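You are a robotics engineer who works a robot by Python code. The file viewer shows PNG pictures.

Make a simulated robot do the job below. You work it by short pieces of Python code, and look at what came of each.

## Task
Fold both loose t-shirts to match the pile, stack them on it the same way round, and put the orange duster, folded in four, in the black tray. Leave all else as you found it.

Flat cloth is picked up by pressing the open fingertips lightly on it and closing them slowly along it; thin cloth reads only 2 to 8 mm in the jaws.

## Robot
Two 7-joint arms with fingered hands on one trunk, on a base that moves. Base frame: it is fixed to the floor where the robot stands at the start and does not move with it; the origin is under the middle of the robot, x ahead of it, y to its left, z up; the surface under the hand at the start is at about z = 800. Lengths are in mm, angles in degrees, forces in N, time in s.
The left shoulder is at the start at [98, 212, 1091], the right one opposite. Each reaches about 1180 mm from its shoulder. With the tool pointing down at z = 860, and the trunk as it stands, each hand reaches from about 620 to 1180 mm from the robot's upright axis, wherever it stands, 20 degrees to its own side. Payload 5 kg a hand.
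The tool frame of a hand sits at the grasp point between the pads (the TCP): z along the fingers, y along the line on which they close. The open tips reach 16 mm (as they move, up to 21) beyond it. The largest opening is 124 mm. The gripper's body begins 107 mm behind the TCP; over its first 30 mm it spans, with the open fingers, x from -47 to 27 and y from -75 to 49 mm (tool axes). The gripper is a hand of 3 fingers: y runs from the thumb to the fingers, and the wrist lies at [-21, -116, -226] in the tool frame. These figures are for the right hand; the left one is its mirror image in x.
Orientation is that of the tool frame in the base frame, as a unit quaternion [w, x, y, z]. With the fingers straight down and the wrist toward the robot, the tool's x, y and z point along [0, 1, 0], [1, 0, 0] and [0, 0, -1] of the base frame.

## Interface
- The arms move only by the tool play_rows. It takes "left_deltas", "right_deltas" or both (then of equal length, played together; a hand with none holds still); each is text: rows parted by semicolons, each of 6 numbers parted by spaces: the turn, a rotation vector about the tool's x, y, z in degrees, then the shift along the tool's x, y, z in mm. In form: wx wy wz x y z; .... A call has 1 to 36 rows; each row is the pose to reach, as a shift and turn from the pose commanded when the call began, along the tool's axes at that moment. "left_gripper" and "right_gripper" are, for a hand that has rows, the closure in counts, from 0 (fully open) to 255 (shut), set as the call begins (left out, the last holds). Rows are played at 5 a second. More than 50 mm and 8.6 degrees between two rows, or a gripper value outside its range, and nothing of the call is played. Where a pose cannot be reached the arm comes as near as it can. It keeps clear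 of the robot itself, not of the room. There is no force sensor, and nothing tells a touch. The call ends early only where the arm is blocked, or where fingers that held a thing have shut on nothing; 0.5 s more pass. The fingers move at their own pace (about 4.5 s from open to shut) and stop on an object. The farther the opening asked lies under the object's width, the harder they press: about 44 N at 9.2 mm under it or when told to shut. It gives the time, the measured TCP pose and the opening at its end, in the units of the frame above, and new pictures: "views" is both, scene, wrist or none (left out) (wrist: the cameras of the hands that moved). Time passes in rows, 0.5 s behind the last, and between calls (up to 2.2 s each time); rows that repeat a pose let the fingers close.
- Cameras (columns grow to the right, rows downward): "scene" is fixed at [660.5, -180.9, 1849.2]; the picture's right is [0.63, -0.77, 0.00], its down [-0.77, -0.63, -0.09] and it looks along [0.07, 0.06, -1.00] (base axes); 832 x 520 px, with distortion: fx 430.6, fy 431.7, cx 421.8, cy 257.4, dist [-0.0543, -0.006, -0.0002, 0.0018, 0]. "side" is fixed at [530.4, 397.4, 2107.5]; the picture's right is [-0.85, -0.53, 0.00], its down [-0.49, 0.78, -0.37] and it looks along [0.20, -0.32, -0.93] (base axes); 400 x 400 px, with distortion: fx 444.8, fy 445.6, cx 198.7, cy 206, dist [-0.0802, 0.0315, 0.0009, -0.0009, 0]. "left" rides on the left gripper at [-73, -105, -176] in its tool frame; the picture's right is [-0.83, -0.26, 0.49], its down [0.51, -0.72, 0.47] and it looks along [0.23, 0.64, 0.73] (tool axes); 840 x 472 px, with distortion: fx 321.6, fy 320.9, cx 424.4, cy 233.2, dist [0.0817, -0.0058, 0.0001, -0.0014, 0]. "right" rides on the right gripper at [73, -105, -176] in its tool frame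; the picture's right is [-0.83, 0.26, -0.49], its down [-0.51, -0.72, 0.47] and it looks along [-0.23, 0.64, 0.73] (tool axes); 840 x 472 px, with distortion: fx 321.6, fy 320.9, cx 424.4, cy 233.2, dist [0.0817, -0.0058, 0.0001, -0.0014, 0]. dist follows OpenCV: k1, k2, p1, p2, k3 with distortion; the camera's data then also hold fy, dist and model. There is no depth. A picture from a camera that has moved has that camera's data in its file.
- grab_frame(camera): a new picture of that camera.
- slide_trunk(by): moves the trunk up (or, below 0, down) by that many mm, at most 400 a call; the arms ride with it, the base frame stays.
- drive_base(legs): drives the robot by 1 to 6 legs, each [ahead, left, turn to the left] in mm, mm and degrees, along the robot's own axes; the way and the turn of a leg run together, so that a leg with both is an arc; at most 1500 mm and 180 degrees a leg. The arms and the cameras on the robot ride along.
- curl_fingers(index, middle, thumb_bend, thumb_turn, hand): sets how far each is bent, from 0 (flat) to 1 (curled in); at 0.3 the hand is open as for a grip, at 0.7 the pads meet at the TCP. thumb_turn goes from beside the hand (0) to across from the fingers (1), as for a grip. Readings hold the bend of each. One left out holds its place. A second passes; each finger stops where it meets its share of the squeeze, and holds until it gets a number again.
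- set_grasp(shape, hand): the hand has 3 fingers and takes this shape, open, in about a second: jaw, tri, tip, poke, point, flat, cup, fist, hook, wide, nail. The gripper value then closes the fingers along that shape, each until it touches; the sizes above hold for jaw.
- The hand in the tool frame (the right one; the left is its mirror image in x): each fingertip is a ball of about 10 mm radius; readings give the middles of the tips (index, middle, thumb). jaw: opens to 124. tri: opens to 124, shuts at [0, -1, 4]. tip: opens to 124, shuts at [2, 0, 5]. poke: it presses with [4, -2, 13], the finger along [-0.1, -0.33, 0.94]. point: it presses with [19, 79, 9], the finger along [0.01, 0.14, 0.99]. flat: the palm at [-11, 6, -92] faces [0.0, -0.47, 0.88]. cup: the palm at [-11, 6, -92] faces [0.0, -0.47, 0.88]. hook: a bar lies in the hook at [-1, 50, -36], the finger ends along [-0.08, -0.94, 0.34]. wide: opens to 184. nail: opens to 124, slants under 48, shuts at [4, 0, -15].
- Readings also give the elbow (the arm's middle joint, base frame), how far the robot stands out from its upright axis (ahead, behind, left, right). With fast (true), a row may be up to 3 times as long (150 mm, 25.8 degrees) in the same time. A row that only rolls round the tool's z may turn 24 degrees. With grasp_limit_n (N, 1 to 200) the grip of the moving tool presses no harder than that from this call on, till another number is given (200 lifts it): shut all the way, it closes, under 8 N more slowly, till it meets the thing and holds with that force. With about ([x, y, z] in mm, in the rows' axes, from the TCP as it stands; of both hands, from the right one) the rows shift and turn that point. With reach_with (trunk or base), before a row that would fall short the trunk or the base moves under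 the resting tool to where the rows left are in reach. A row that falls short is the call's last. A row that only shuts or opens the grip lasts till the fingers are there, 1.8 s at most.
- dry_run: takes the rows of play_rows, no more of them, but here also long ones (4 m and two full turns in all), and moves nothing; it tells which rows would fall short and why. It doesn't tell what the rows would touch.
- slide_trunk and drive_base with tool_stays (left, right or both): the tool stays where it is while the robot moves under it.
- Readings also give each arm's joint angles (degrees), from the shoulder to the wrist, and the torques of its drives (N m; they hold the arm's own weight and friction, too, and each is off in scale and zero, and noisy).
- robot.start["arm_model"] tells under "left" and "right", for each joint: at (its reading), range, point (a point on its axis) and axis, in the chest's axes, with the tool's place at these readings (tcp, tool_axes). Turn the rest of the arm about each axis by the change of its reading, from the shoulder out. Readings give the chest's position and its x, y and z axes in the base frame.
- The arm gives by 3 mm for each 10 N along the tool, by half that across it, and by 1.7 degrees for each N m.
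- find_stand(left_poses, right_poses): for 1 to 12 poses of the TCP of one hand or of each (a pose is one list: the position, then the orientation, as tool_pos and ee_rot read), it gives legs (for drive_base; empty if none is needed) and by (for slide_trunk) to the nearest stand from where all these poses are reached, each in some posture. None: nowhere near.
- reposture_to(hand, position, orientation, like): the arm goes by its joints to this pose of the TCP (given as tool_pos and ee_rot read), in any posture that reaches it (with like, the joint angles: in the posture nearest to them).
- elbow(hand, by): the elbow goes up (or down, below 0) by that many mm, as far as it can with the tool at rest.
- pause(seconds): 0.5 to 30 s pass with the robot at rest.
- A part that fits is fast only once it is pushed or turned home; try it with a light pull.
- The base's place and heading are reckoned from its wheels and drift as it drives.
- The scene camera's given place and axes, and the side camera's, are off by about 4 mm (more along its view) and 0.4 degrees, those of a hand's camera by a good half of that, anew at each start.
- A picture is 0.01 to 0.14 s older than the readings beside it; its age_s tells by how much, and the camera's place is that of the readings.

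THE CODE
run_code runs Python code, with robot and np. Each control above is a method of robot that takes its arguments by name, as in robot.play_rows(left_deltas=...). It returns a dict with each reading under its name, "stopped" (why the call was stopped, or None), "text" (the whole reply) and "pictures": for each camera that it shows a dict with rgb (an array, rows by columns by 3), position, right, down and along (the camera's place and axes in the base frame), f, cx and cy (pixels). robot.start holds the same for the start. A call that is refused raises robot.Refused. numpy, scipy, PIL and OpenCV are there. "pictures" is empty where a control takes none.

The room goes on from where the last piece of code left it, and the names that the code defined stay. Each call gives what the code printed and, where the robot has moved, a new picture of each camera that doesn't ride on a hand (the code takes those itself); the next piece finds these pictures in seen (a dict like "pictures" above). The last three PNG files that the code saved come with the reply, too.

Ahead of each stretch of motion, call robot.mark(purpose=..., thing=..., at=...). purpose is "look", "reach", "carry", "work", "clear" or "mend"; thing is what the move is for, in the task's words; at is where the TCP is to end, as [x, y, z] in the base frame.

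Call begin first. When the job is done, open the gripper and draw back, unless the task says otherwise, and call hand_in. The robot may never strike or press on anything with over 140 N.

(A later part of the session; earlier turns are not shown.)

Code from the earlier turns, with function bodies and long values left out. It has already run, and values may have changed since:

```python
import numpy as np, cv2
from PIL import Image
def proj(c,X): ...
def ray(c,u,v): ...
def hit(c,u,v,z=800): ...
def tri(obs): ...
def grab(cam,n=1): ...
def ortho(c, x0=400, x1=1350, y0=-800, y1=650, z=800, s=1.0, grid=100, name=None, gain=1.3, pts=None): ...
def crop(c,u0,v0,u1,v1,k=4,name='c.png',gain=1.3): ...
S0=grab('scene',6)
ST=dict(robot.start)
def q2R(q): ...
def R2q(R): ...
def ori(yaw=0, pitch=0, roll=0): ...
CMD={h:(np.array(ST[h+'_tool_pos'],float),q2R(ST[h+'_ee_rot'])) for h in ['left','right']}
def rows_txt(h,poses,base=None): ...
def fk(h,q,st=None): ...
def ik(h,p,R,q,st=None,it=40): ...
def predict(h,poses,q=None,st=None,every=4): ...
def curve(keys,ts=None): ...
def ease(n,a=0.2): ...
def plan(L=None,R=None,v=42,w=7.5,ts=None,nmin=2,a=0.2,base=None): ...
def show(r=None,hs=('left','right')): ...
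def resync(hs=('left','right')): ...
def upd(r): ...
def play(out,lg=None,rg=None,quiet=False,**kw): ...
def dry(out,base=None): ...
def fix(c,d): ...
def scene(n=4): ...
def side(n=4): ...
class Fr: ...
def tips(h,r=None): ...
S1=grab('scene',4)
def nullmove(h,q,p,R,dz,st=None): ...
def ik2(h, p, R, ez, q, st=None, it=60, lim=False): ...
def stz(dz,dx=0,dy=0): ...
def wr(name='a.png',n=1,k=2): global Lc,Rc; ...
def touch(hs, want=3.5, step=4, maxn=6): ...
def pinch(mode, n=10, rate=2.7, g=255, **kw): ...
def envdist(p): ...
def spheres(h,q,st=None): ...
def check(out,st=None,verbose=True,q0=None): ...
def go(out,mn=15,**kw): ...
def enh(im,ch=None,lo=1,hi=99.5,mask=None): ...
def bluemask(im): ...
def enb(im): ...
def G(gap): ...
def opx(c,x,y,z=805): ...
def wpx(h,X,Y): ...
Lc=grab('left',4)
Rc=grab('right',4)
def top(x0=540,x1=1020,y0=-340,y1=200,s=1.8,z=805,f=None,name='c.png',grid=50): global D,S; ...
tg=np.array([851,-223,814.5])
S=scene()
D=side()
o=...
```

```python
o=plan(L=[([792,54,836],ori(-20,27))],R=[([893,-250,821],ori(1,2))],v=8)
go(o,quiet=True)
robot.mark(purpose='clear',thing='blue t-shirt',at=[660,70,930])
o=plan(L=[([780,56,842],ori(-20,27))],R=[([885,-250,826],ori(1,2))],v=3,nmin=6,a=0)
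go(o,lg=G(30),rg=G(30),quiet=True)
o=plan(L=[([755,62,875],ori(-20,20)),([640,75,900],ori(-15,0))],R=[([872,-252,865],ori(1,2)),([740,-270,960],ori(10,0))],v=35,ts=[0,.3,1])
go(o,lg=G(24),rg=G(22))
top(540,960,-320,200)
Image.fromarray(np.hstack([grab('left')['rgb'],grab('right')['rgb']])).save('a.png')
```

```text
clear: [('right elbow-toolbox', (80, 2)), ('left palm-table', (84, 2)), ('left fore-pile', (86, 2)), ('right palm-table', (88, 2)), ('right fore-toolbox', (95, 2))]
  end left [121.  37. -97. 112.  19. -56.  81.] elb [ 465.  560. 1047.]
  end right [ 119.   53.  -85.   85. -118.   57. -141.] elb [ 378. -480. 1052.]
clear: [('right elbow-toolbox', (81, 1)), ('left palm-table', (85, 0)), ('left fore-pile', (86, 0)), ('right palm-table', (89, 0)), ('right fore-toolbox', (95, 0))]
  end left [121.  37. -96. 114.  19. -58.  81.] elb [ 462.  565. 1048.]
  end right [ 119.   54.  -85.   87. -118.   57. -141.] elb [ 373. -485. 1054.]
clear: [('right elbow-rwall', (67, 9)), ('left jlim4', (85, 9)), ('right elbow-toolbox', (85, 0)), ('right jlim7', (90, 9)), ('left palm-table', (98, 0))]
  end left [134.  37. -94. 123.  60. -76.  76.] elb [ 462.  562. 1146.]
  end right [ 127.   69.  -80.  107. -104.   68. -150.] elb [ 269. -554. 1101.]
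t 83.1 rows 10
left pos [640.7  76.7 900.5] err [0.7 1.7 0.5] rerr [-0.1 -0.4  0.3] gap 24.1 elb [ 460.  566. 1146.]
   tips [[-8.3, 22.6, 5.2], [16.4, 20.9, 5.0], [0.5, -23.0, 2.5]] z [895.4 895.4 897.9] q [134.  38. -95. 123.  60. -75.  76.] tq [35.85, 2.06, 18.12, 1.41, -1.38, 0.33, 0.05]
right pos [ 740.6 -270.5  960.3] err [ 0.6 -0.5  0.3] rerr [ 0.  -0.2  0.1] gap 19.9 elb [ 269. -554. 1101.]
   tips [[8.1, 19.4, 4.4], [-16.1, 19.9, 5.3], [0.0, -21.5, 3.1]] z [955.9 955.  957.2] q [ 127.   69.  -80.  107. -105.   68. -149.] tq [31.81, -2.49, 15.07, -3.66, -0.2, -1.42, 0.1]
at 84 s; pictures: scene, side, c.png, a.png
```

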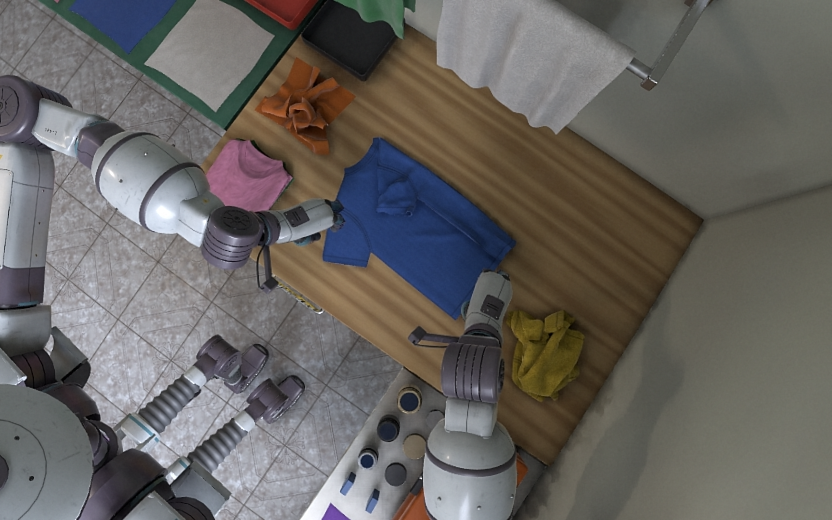

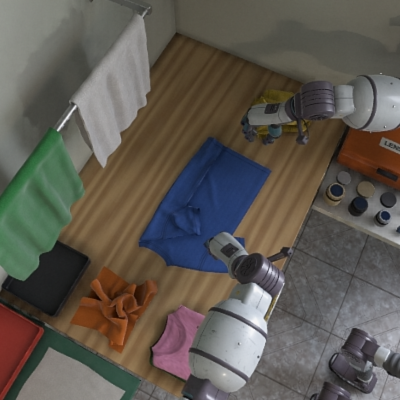

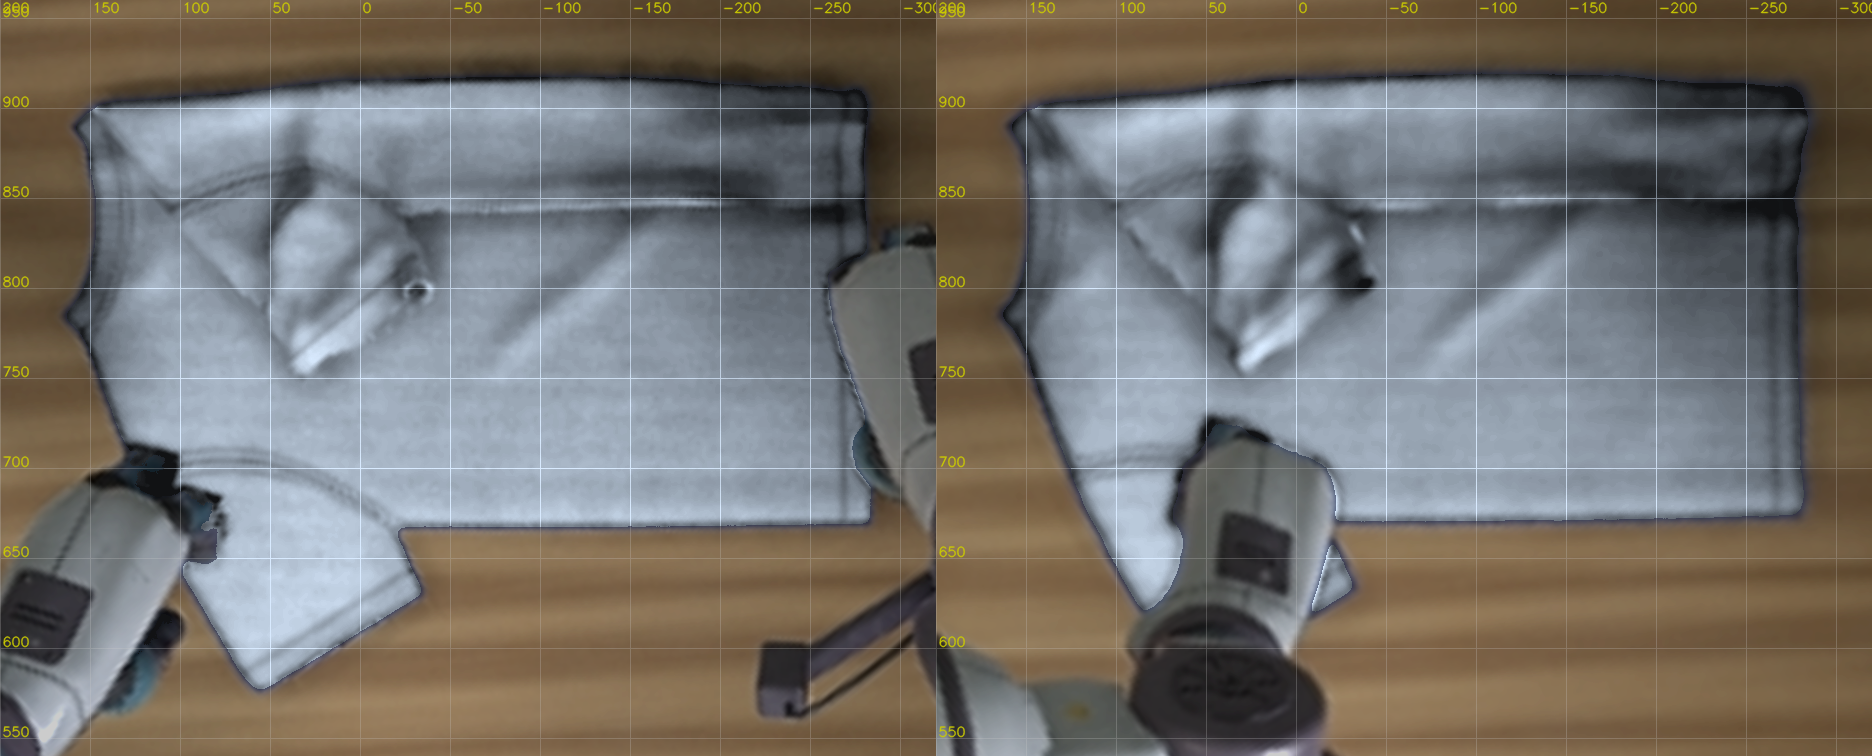

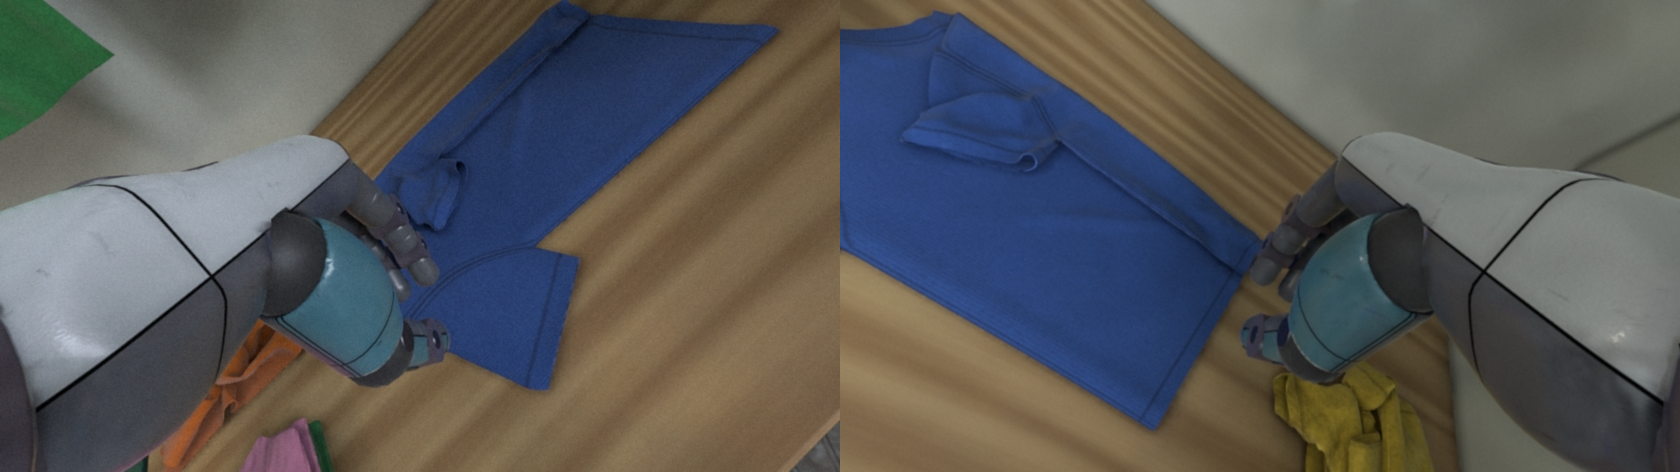

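```python
def jcheck(h,q0,q1,n=21):
    for t in np.linspace(0,1,n):
        q=q0+(q1-q0)*t; x,Q,pts,_=fk(h,q); w=(1e9,'')
        other='left' if h=='right' else 'right'; SO=spheres(other,ST[other+'_joint angles'])
        for nm,c,r in spheres(h,q)+[('tcp',x,45)]:
            for k,d in envdist(c).items(): w=min(w,(d-r,nm+'-'+k))
            for n2,c2,r2 in SO: w=min(w,(np.linalg.norm(c-c2)-r-r2,nm+'-O'+n2))
        print('%.2f'%t,x.round(),pts[3].round(),round(w[0]),w[1])
q0=np.array(ST['right_joint angles']); qf=q0+[0,0,0,0,180,0,180]; qf[5]*=-1
pT=np.array([700,-268,930.]); RT=ori(20,0)
q1,e,pts=ik2('right',pT,RT,1130,qf); print(q1.round(),e)
jcheck('right',q0,q1,11)
```

```text
[ 141.   74. -100.  111.   83.  -58.   21.] 0.02730739699453143
0.00 [ 741. -270.  961.] [ 269. -554. 1102.] 67 elbow-rwall
0.10 [ 726. -172.  996.] [ 266. -555. 1105.] 66 elbow-rwall
0.20 [ 721. -108. 1066.] [ 262. -557. 1109.] 65 elbow-rwall
0.30 [ 735.  -89. 1148.] [ 258. -559. 1112.] 64 elbow-rwall
0.40 [ 769. -114. 1212.] [ 254. -560. 1115.] 63 elbow-rwall
0.50 [ 812. -169. 1234.] [ 250. -562. 1118.] 62 elbow-rwall
0.60 [ 848. -231. 1207.] [ 246. -563. 1121.] 60 elbow-rwall
0.70 [ 859. -281. 1141.] [ 241. -565. 1124.] 59 elbow-rwall
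0.80 [ 836. -303. 1056.] [ 237. -566. 1126.] 57 elbow-rwall
0.90 [ 780. -296.  979.] [ 233. -568. 1128.] 56 elbow-rwall
1.00 [ 700. -268.  930.] [ 228. -569. 1130.] 54 elbow-rwall
at 84 s; pictures: none, as the robot has not moved
```

```python
robot.mark(purpose='reach',thing='blue t-shirt: near hem corner',at=list(pT))
q1,e,pts=ik2('right',pT,RT,1110,qf)
try:
    r=robot.reposture_to(hand='right',position=[float(v) for v in pT],orientation=[float(v) for v in R2q(RT)],like=[float(v) for v in q1]); upd(r); print(r['text']); resync(['right'])
except robot.Refused as ex: print('refused',ex)
```

```text
clock: 89.2
left_tool_pos: [640.7, 76.3, 900.7]
left_ee_rot: [0.003, 0.795, 0.607, -0.002]
left_finger_gap: 24.1
left_shape: jaw
left_bend: [0.62, 0.62, 0.62, 1.0]
left_fingertips: [[-8.3, 22.6, 5.2], [16.4, 20.9, 5.0], [0.5, -23.0, 2.5]]
left_joint angles: [133.9, 37.5, -94.7, 122.8, 59.9, -74.9, 75.6]
left_joint torques: [35.83, 3.34, 17.9, 1.65, -1.5, 0.24, 0.22]
left_elbow: [460.0, 564.9, 1148.1]
right_tool_pos: [700.1, -267.9, 930.4]
right_ee_rot: [0.001, 0.573, 0.82, 0.001]
right_finger_gap: 19.9
right_shape: jaw
right_bend: [0.63, 0.63, 0.63, 1.0]
right_fingertips: [[8.1, 19.4, 4.4], [-16.1, 19.9, 5.3], [0.0, -21.5, 3.1]]
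right_joint angles: [125.6, 73.5, -82.1, 111.4, 80.6, -62.1, 20.3]
right_joint torques: [27.65, -2.16, 15.23, -2.96, -0.05, 1.0, 0.11]
right_elbow: [232.1, -570.0, 1098.1]
trunk travel left (down, up): [-279.0, 284.0]
robot x, y, heading: [-35.7, 90.1, -0.3]
stands out: [810.0, 300.0, 550.0, 740.0]
chest position: [45.8, 90.7, 1105.5]
chest axes: [[0.8113, 0.0, -0.5847], [0.0, 1.0, 0.0001], [0.5847, 0.0, 0.8113]]
at 89 s; pictures: scene, side
```

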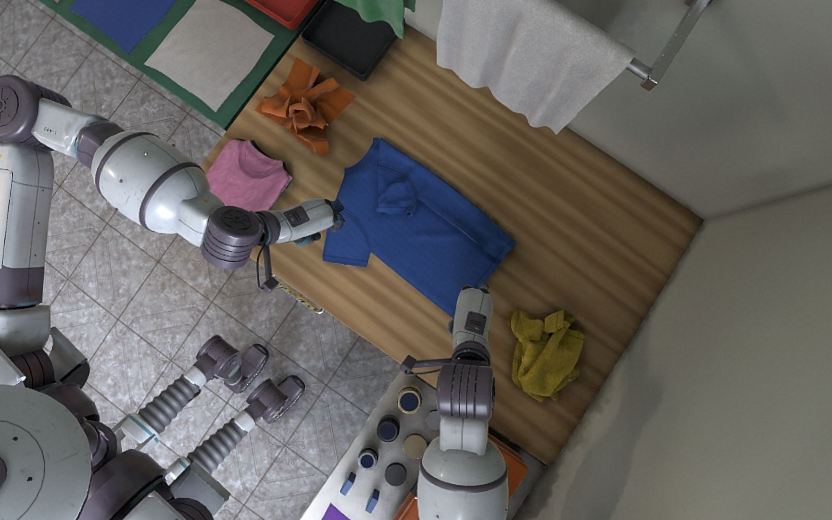

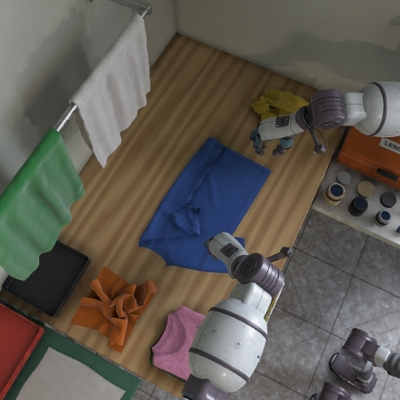

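```python
_env=envdist
def envdist(p):
    d=_env(p); d['rwall']-=20; return d
robot.mark(purpose='reach',thing='blue t-shirt: near sleeve tip and hem corner',at=[605,50,816])
o=plan(L=[([605,50,840],ori(-15,2))],R=[([695,-268,838],ori(20,2))],v=25)
go(o)
def aim(name='a.png',z=(801,796),half=70):
    global Lc,Rc
    Lc=grab('left',2);Rc=grab('right',2); ims=[]
    for h,c,zz in (('left',Lc,z[0]),('right',Rc,z[1])):
        p=np.round(np.array(ST[h+'_tool_pos'])/10)*10
        ims.append(ortho(c,p[0]-half,p[0]+half,p[1]-half,p[1]+half,z=zz,s=350/half,grid=20,pts=tips(h),gain=1.7))
    Image.fromarray(np.hstack(ims)).save(name)
aim()
```

```text
clear: [('right elbow-rwall', (31, 4)), ('left jlim4', (67, 4)), ('right fore-rwall', (89, 3)), ('right fore-toolbox', (102, 4)), ('right elbow-toolbox', (105, 4))]
  end left [129.  34. -98. 127.  49. -77.  85.] elb [ 477.  542. 1115.]
  end right [119.  75. -86. 114.  73. -51.  23.] elb [ 217. -575. 1077.]
t 90.8 rows 5
left pos [605.   50.8 840.2] err [0.  0.8 0.2] rerr [ 0.4 -0.1  0.2] gap 24.1 elb [ 477.  544. 1114.]
   tips [[-8.3, 22.6, 5.2], [16.4, 20.9, 5.0], [0.5, -23.0, 2.5]] z [835.7 835.8 837. ] q [130.  34. -98. 127.  50. -77.  84.] tq [34.76, 3.44, 17.25, 2.5, -1.41, 0.34, 0.25]
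right pos [ 694.9 -267.9  837.1] err [-0.1  0.1 -0.9] rerr [ 0.1  0.1 -0.1] gap 19.9 elb [ 217. -575. 1077.]
   tips [[8.1, 19.4, 4.4], [-16.1, 19.9, 5.3], [0.0, -21.5, 3.1]] z [833.4 832.4 833.3] q [121.  75. -88. 114.  73. -51.  23.] tq [27.61, 0.18, 16.45, -1.99, 0.03, 1.03, 0.13]
at 91 s; pictures: scene, side, a.png
```

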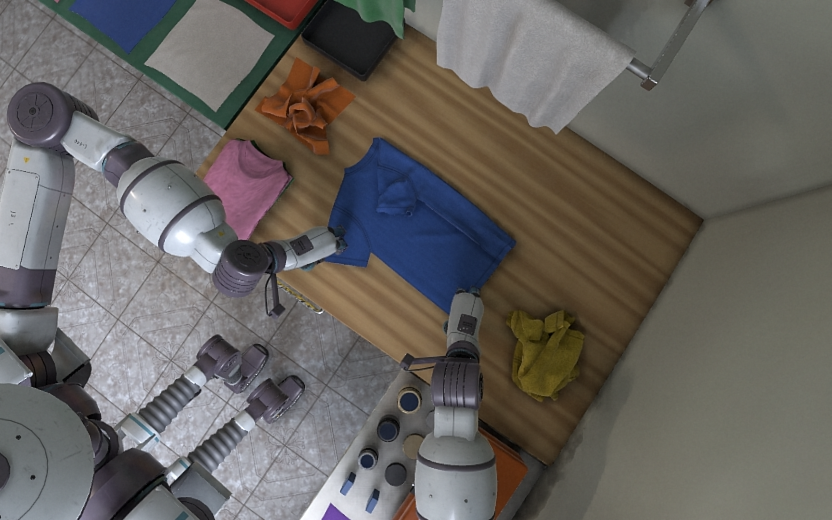

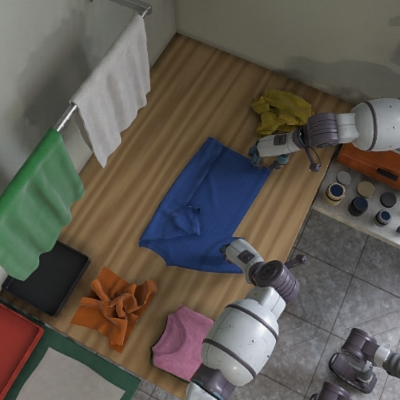

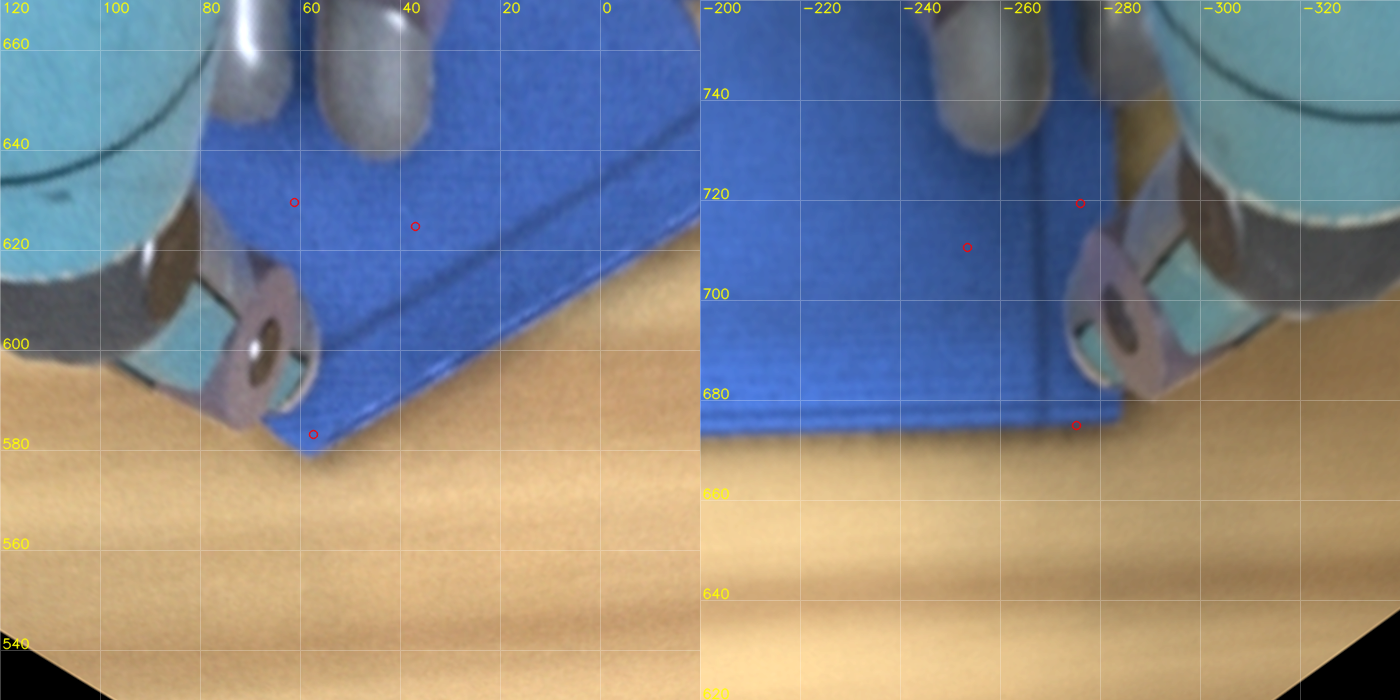

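```python
o=plan(L=[([607,50,816],ori(-15,2))],R=[([699,-268,814],ori(20,2))],v=8)
go(o)
touch(['left','right'],want=2.5,step=3.5)
show()
r=pinch({'left':1,'right':1},n=7)
wr()
```

```text
clear: [('right elbow-rwall', (31, 0)), ('left jlim4', (67, 0)), ('right palm-table', (81, 3)), ('left palm-table', (83, 3)), ('right fore-toolbox', (85, 3))]
  end left [ 128.   34. -100.  127.   47.  -76.   85.] elb [ 479.  541. 1099.]
  end right [119.  75. -89. 113.  71. -49.  24.] elb [ 221. -573. 1072.]
t 92.9 rows 4
left pos [606.9  50.9 817.2] err [-0.1  0.9  1.2] rerr [ 0.4 -0.1  0.2] gap 24.1 elb [ 478.  543. 1097.]
   tips [[-8.3, 22.6, 5.2], [16.4, 20.9, 5.0], [0.5, -23.0, 2.5]] z [812.7 812.8 814. ] q [128.  34. -99. 127.  48. -76.  85.] tq [34.84, 3.87, 16.9, 3.5, -1.54, 0.22, 0.11]
right pos [ 698.5 -268.   813.3] err [-0.5  0.  -0.7] rerr [ 0. -0. -0.] gap 19.9 elb [ 221. -573. 1070.]
   tips [[8.1, 19.4, 4.4], [-16.1, 19.9, 5.3], [0.0, -21.5, 3.1]] z [809.6 808.7 809.5] q [118.  75. -88. 113.  71. -49.  24.] tq [27.24, 1.56, 15.96, -1.99, -0.12, 1.26, 0.15]
{'left': (816.7, np.float64(2.0)), 'right': (811.6, np.float64(1.1))}
{'right': (811.5, np.float64(4.5))}
left pos [606.2  51.3 816.9] err [-0.8  1.3  2.2] rerr [ 0.4 -0.1  0.2] gap 22.8 elb [ 478.  543. 1099.]
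   tips [[-8.3, 22.6, 5.2], [16.4, 20.9, 5.0], [0.2, -21.6, 4.3]] z [812.4 812.5 812. ] q [128.  34. -99. 127.  48. -76.  85.] tq [33.49, 2.5, 15.35, 3.69, -0.94, 0.03, 0.14]
right pos [ 698.2 -268.   811.5] err [-0.8  0.   4.5] rerr [ 0.1  0.1 -0.1] gap 20.3 elb [ 222. -573. 1070.]
   tips [[8.1, 19.4, 4.4], [-16.6, 21.1, 4.6], [-1.1, -21.0, 3.8]] z [807.8 807.6 807. ] q [118.  75. -88. 113.  71. -49.  24.] tq [21.03, 0.54, 11.39, -1.54, 0.16, 0.14, -0.01]
t 96.2 rows 7
left pos [615.9  48.6 816.1] err [-0.7  1.2  1.4] rerr [ 0.4 -0.1  0.2] gap 0.0 elb [ 479.  540. 1097.]
   tips [[-9.1, 4.0, 4.9], [14.1, 3.0, 3.9], [2.3, -4.0, 2.8]] z [811.3 812.3 813.2] q [128.  34. -99. 125.  48. -75.  84.] tq [33.87, 3.86, 16.14, 3.33, -1.45, 0.16, 0.12]
right pos [ 707.  -266.   810.3] err [-0.1 -1.   3.3] rerr [-0.  -0.1 -0.1] gap 0.0 elb [ 229. -570. 1069.]
   tips [[9.7, 0.7, 4.0], [-17.2, 3.0, 4.1], [-3.3, -2.9, 2.5]] z [806.3 806.3 807.7] q [118.  74. -88. 112.  71. -49.  24.] tq [22.42, 2.14, 11.86, -1.77, 0.02, 0.28, 0.13]
at 96 s; pictures: scene, side, a.png
```

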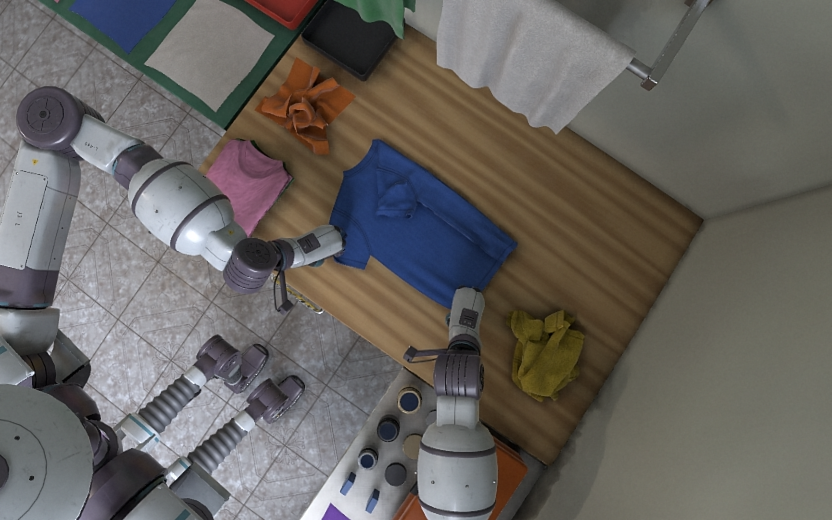

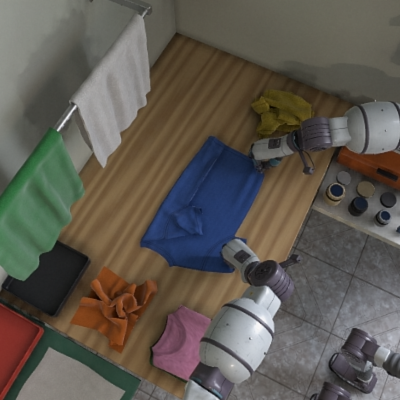

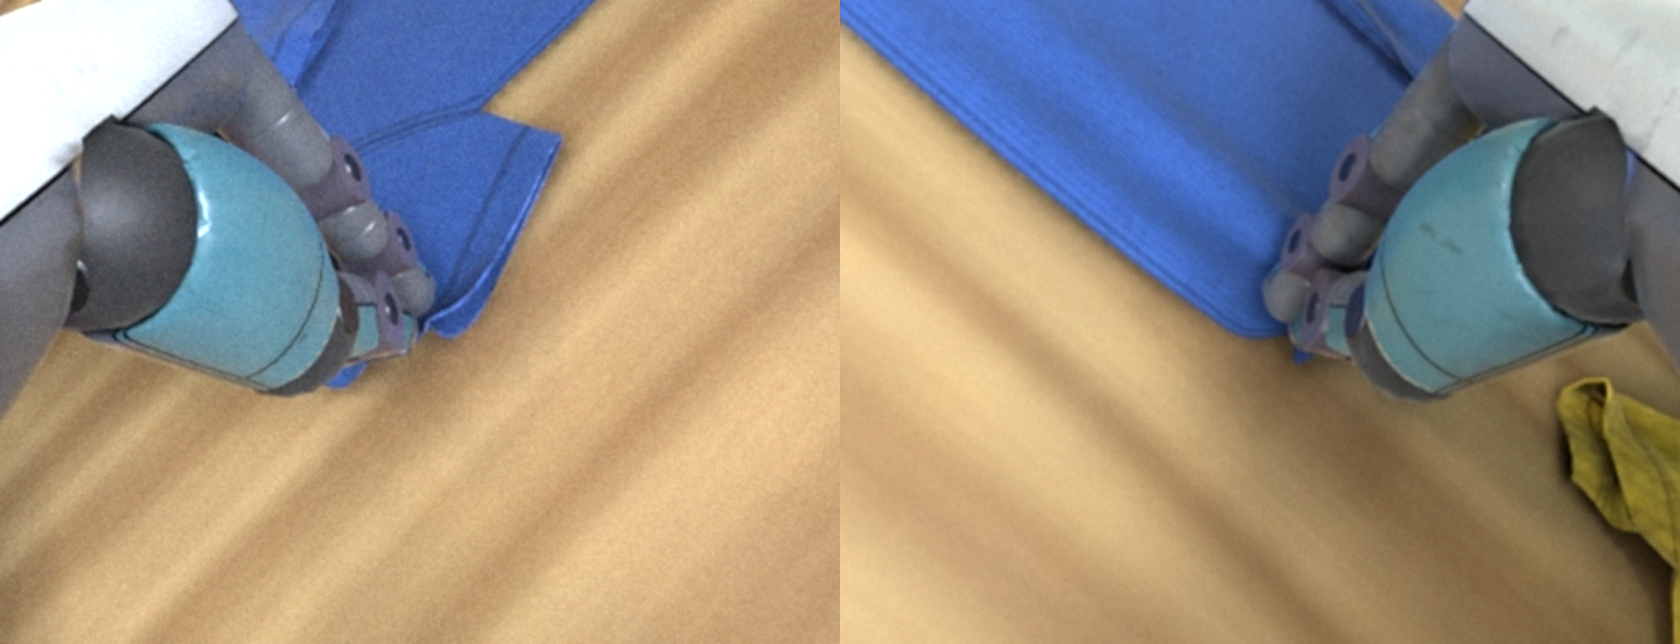

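```python
top(540,960,-320,200)
Sp=seenS=fix(S0,[-1,-7,0])
a=ortho(S,440,730,200,470,z=835,s=3,grid=20); b=ortho(fix(S1,[-1,-7,0]),440,730,200,470,z=835,s=3,grid=20);c=ortho(Sp,440,730,200,470,z=835,s=3,grid=20)
Image.fromarray(np.hstack([a,c])).save('a.png')
```

```text
at 96 s; pictures: c.png, a.png
```

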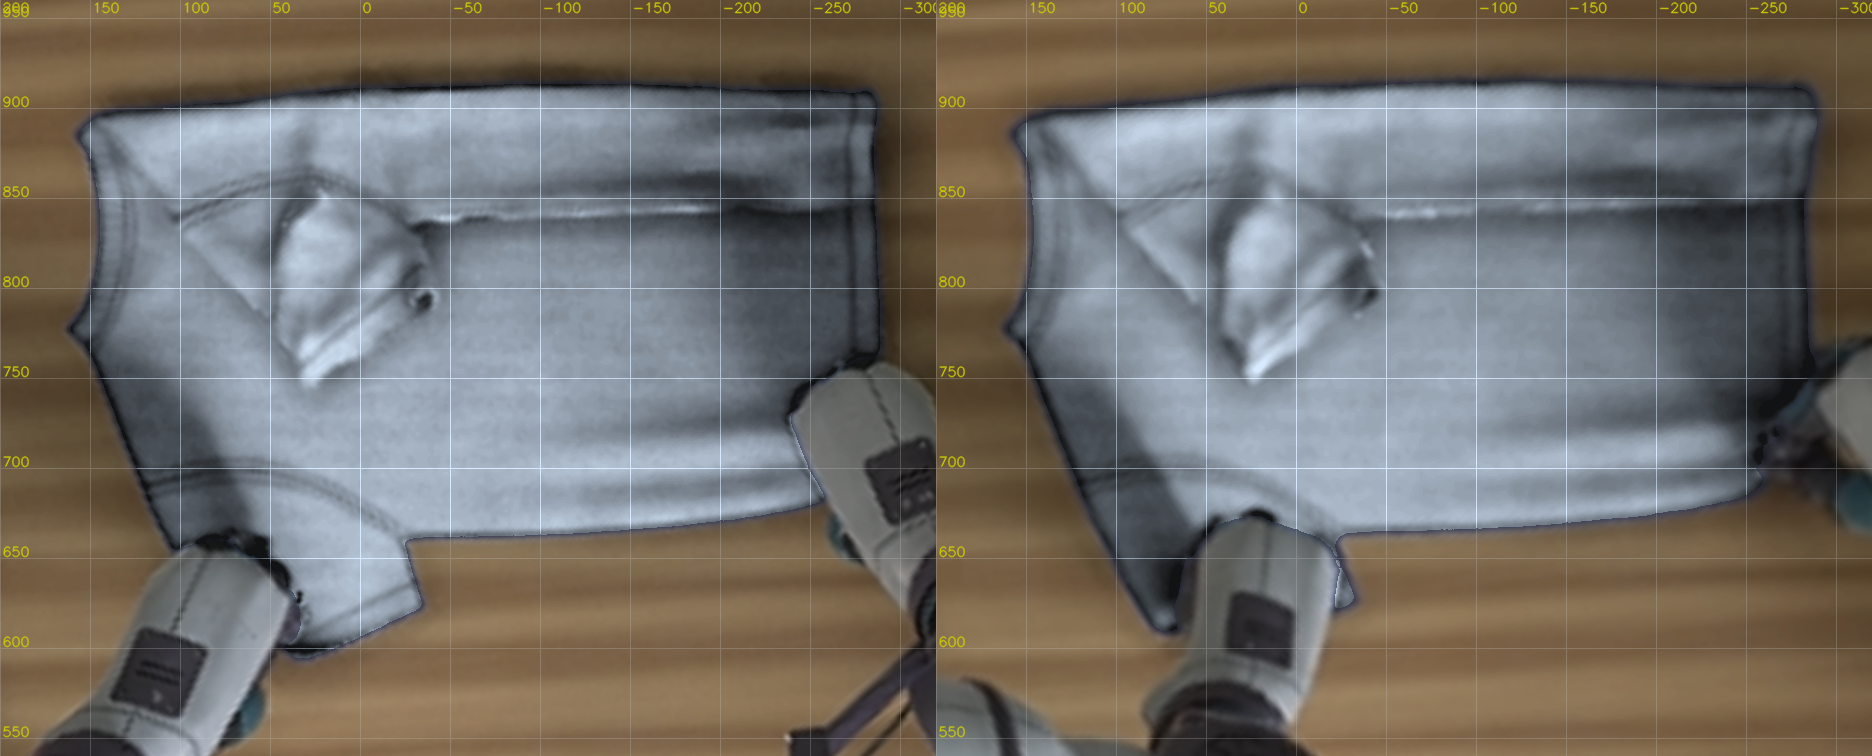

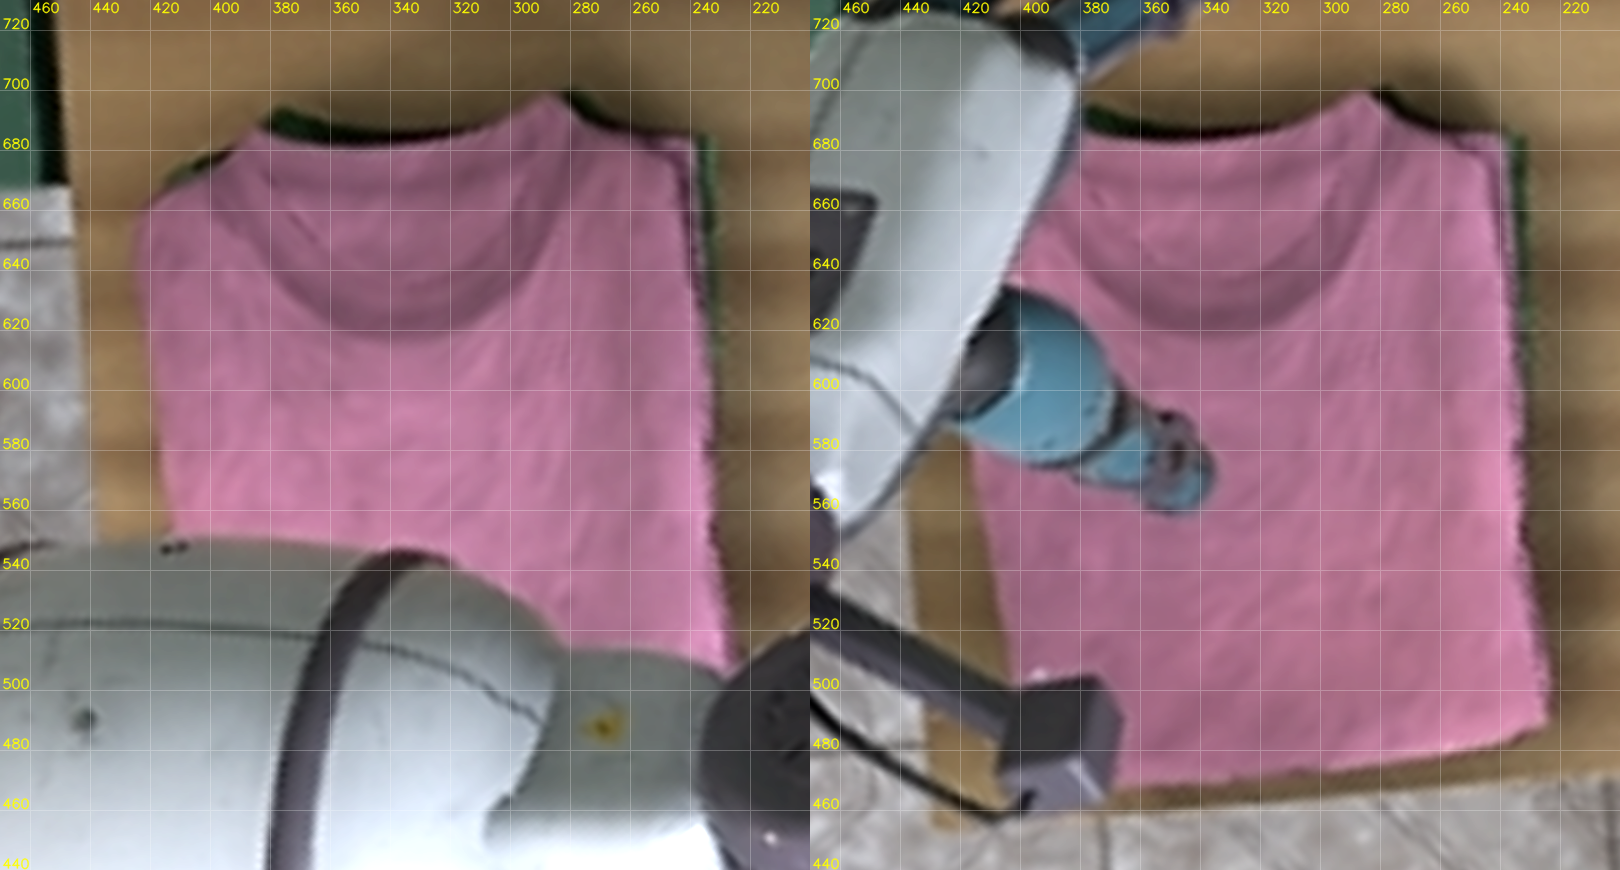

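```python
robot.mark(purpose='work',thing='blue t-shirt: fold the near side in',at=[850,48,852])
o=plan(L=[([645,49,880],ori(-12,-2)),([735,49,924],ori(-3,-10)),([812,48,897],ori(5,-18)),([850,48,854],ori(10,-24))],
       R=[([715,-267,829],ori(14,-2)),([740,-269,843],ori(3,-10)),([762,-269,839],ori(-7,-18)),([775,-269,829],ori(-14,-24))],v=22,ts=[0,.25,.55,.8,1])
go(o)
wr(n=2)
top(540,960,-320,200)
```

```text
clear: [('right elbow-rwall', (35, 0)), ('left jlim4', (75, 0)), ('right palm-table', (76, 0)), ('right fore-toolbox', (81, 0)), ('left palm-table', (87, 0))]
  end left [129.  15. -93.  67.  82. -83.  63.] elb [ 533.  393. 1112.]
  end right [124.  55. -89.  88.  80. -81.  47.] elb [ 364. -493. 1083.]
t 101.0 rows 21
left pos [850.2  48.9 853.7] err [ 0.2  0.9 -0.3] rerr [0.4 0.  0.4] gap 0.0 elb [ 533.  394. 1109.]
   tips [[-10.1, 5.9, 4.8], [15.3, 4.9, 4.8], [1.3, -7.0, 3.1]] z [846.9 847.3 853.8] q [128.  15. -92.  67.  82. -83.  62.] tq [48.12, 3.8, 16.93, 2.17, -0.77, 0.36, 0.18]
right pos [ 774.6 -269.2  828.3] err [-0.4 -0.2 -0.7] rerr [ 0.1 -0.2  0.2] gap 0.0 elb [ 365. -494. 1083.]
   tips [[9.2, -0.3, 4.1], [-17.4, 4.2, 4.7], [-4.0, -1.8, 2.2]] z [824.6 822.4 827. ] q [125.  55. -89.  88.  80. -81.  48.] tq [41.04, -0.4, 15.35, -2.63, -0.14, 0.35, 0.03]
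at 101 s; pictures: scene, side, a.png, c.png
```

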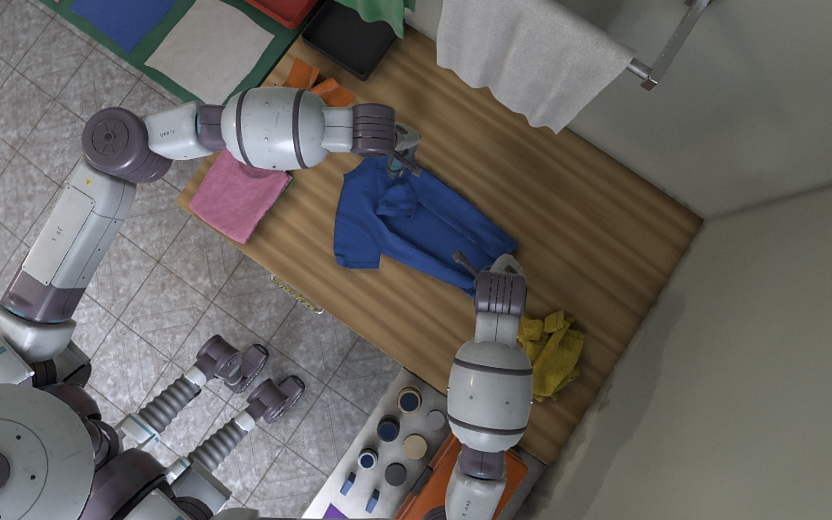

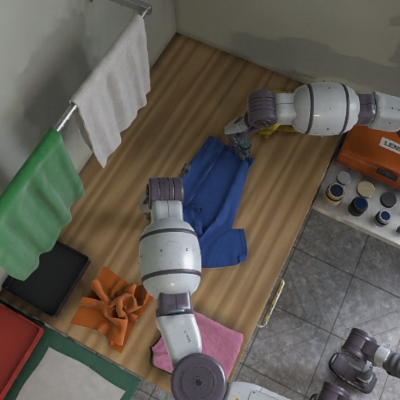

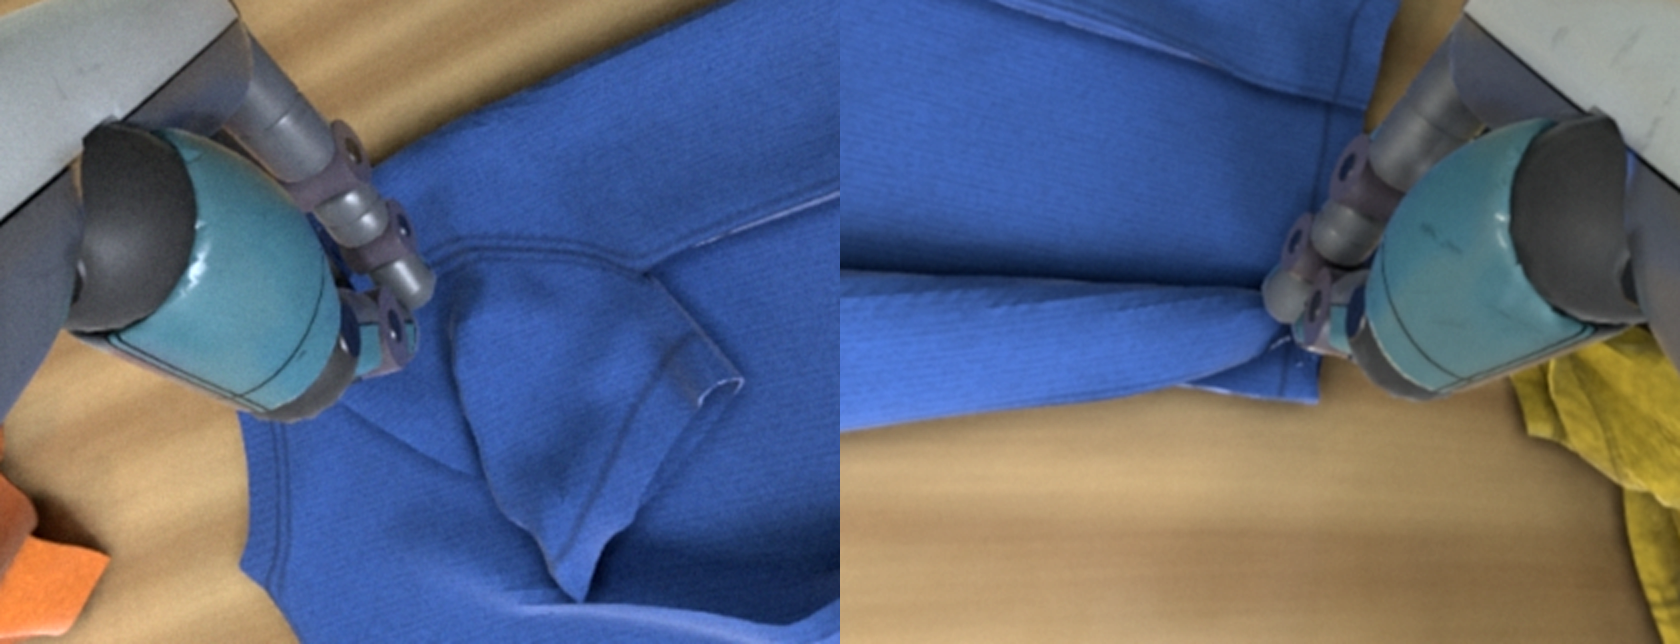

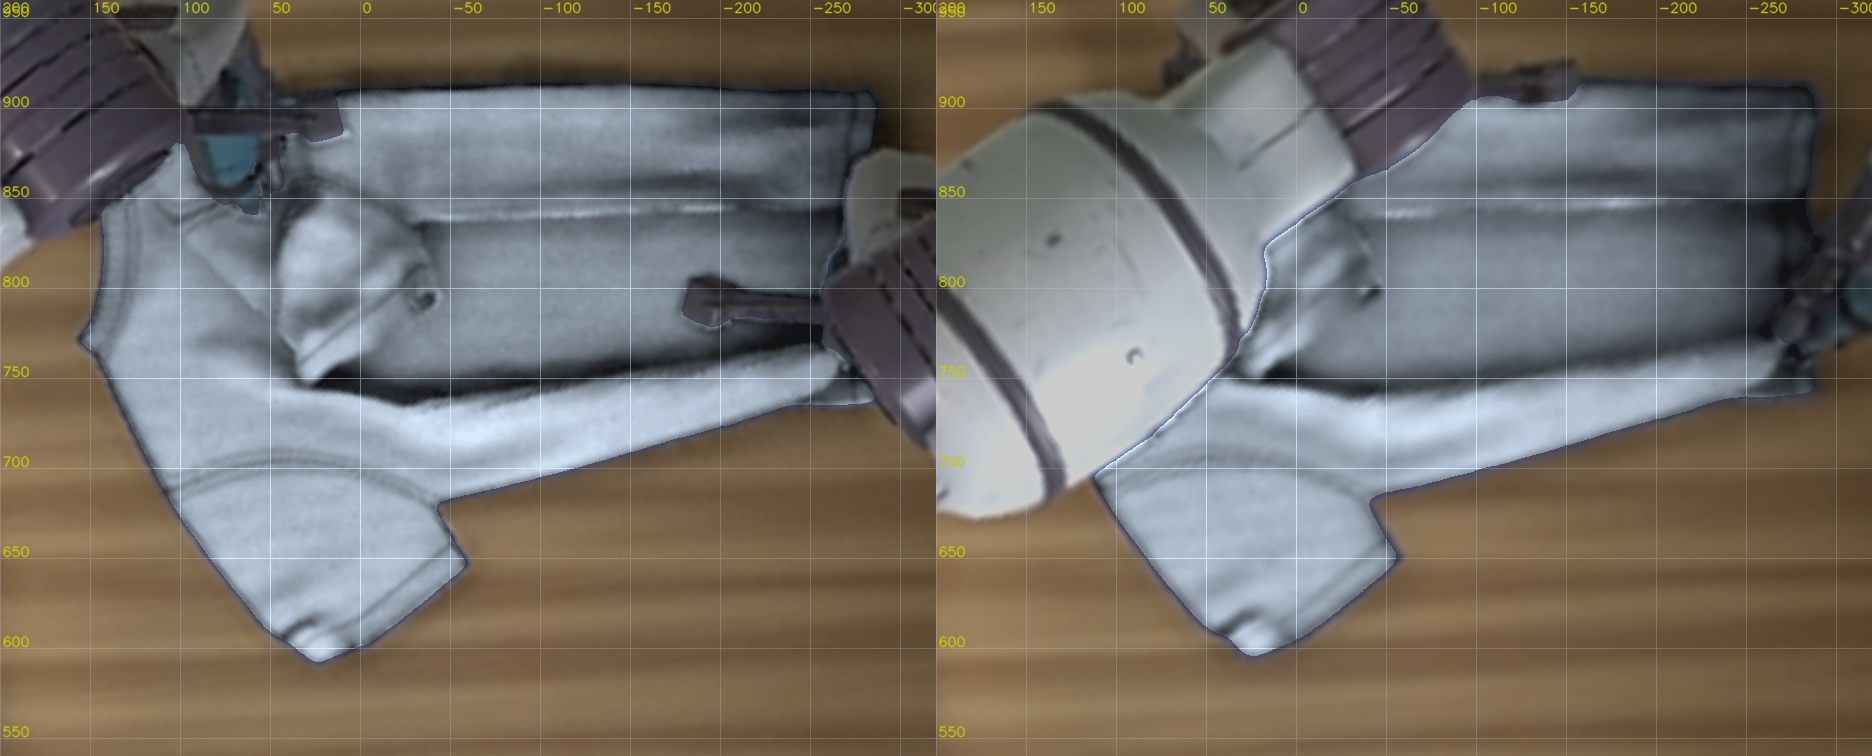

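```python
robot.mark(purpose='mend',thing='blue t-shirt: near sleeve again',at=[625,25,816])
o=plan(L=[([760,40,885],ori(0,-12)),([660,28,870],ori(-6,0)),([632,26,845],ori(-8,2))],
       R=[([760,-268,836],ori(-5,-16)),([742,-266,838],ori(5,-8)),([728,-264,834],ori(10,-4))],v=35,ts=[0,.4,.8,1])
go(o,lg=G(38))
aim()
wr('b.png')
```

```text
clear: [('right elbow-rwall', (48, 9)), ('left jlim4', (88, 9)), ('right palm-table', (94, 0)), ('right elbow-toolbox', (105, 9)), ('right fore-toolbox', (107, 9))]
  end left [131.  29. -99. 122.  51. -81.  91.] elb [ 497.  503. 1126.]
  end right [122.  69. -88. 108.  70. -61.  34.] elb [ 269. -554. 1077.]
t 103.4 rows 10
left pos [631.7  27.  845.7] err [-0.3  1.   0.7] rerr [ 0.1 -0.3  0. ] gap 37.8 elb [ 496.  505. 1127.]
   tips [[-7.6, 28.6, 4.7], [15.7, 27.8, 5.0], [0.3, -29.9, 3.4]] z [842.  841.5 841.3] q [132.  29. -99. 122.  52. -80.  91.] tq [36.28, 3.04, 17.65, 2.24, -1.44, 0.04, 0.16]
right pos [ 727.9 -264.   833.3] err [-0.1  0.  -0.7] rerr [0.4 0.1 0.3] gap 0.0 elb [ 270. -553. 1075.]
   tips [[9.2, -0.3, 4.1], [-17.4, 4.2, 4.7], [-4.0, -1.8, 2.2]] z [829.2 828.3 831.2] q [121.  69. -87. 108.  70. -61.  34.] tq [32.21, 0.84, 16.27, -1.74, -0.1, 0.73, 0.11]
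at 104 s; pictures: scene, side, a.png, b.png
```

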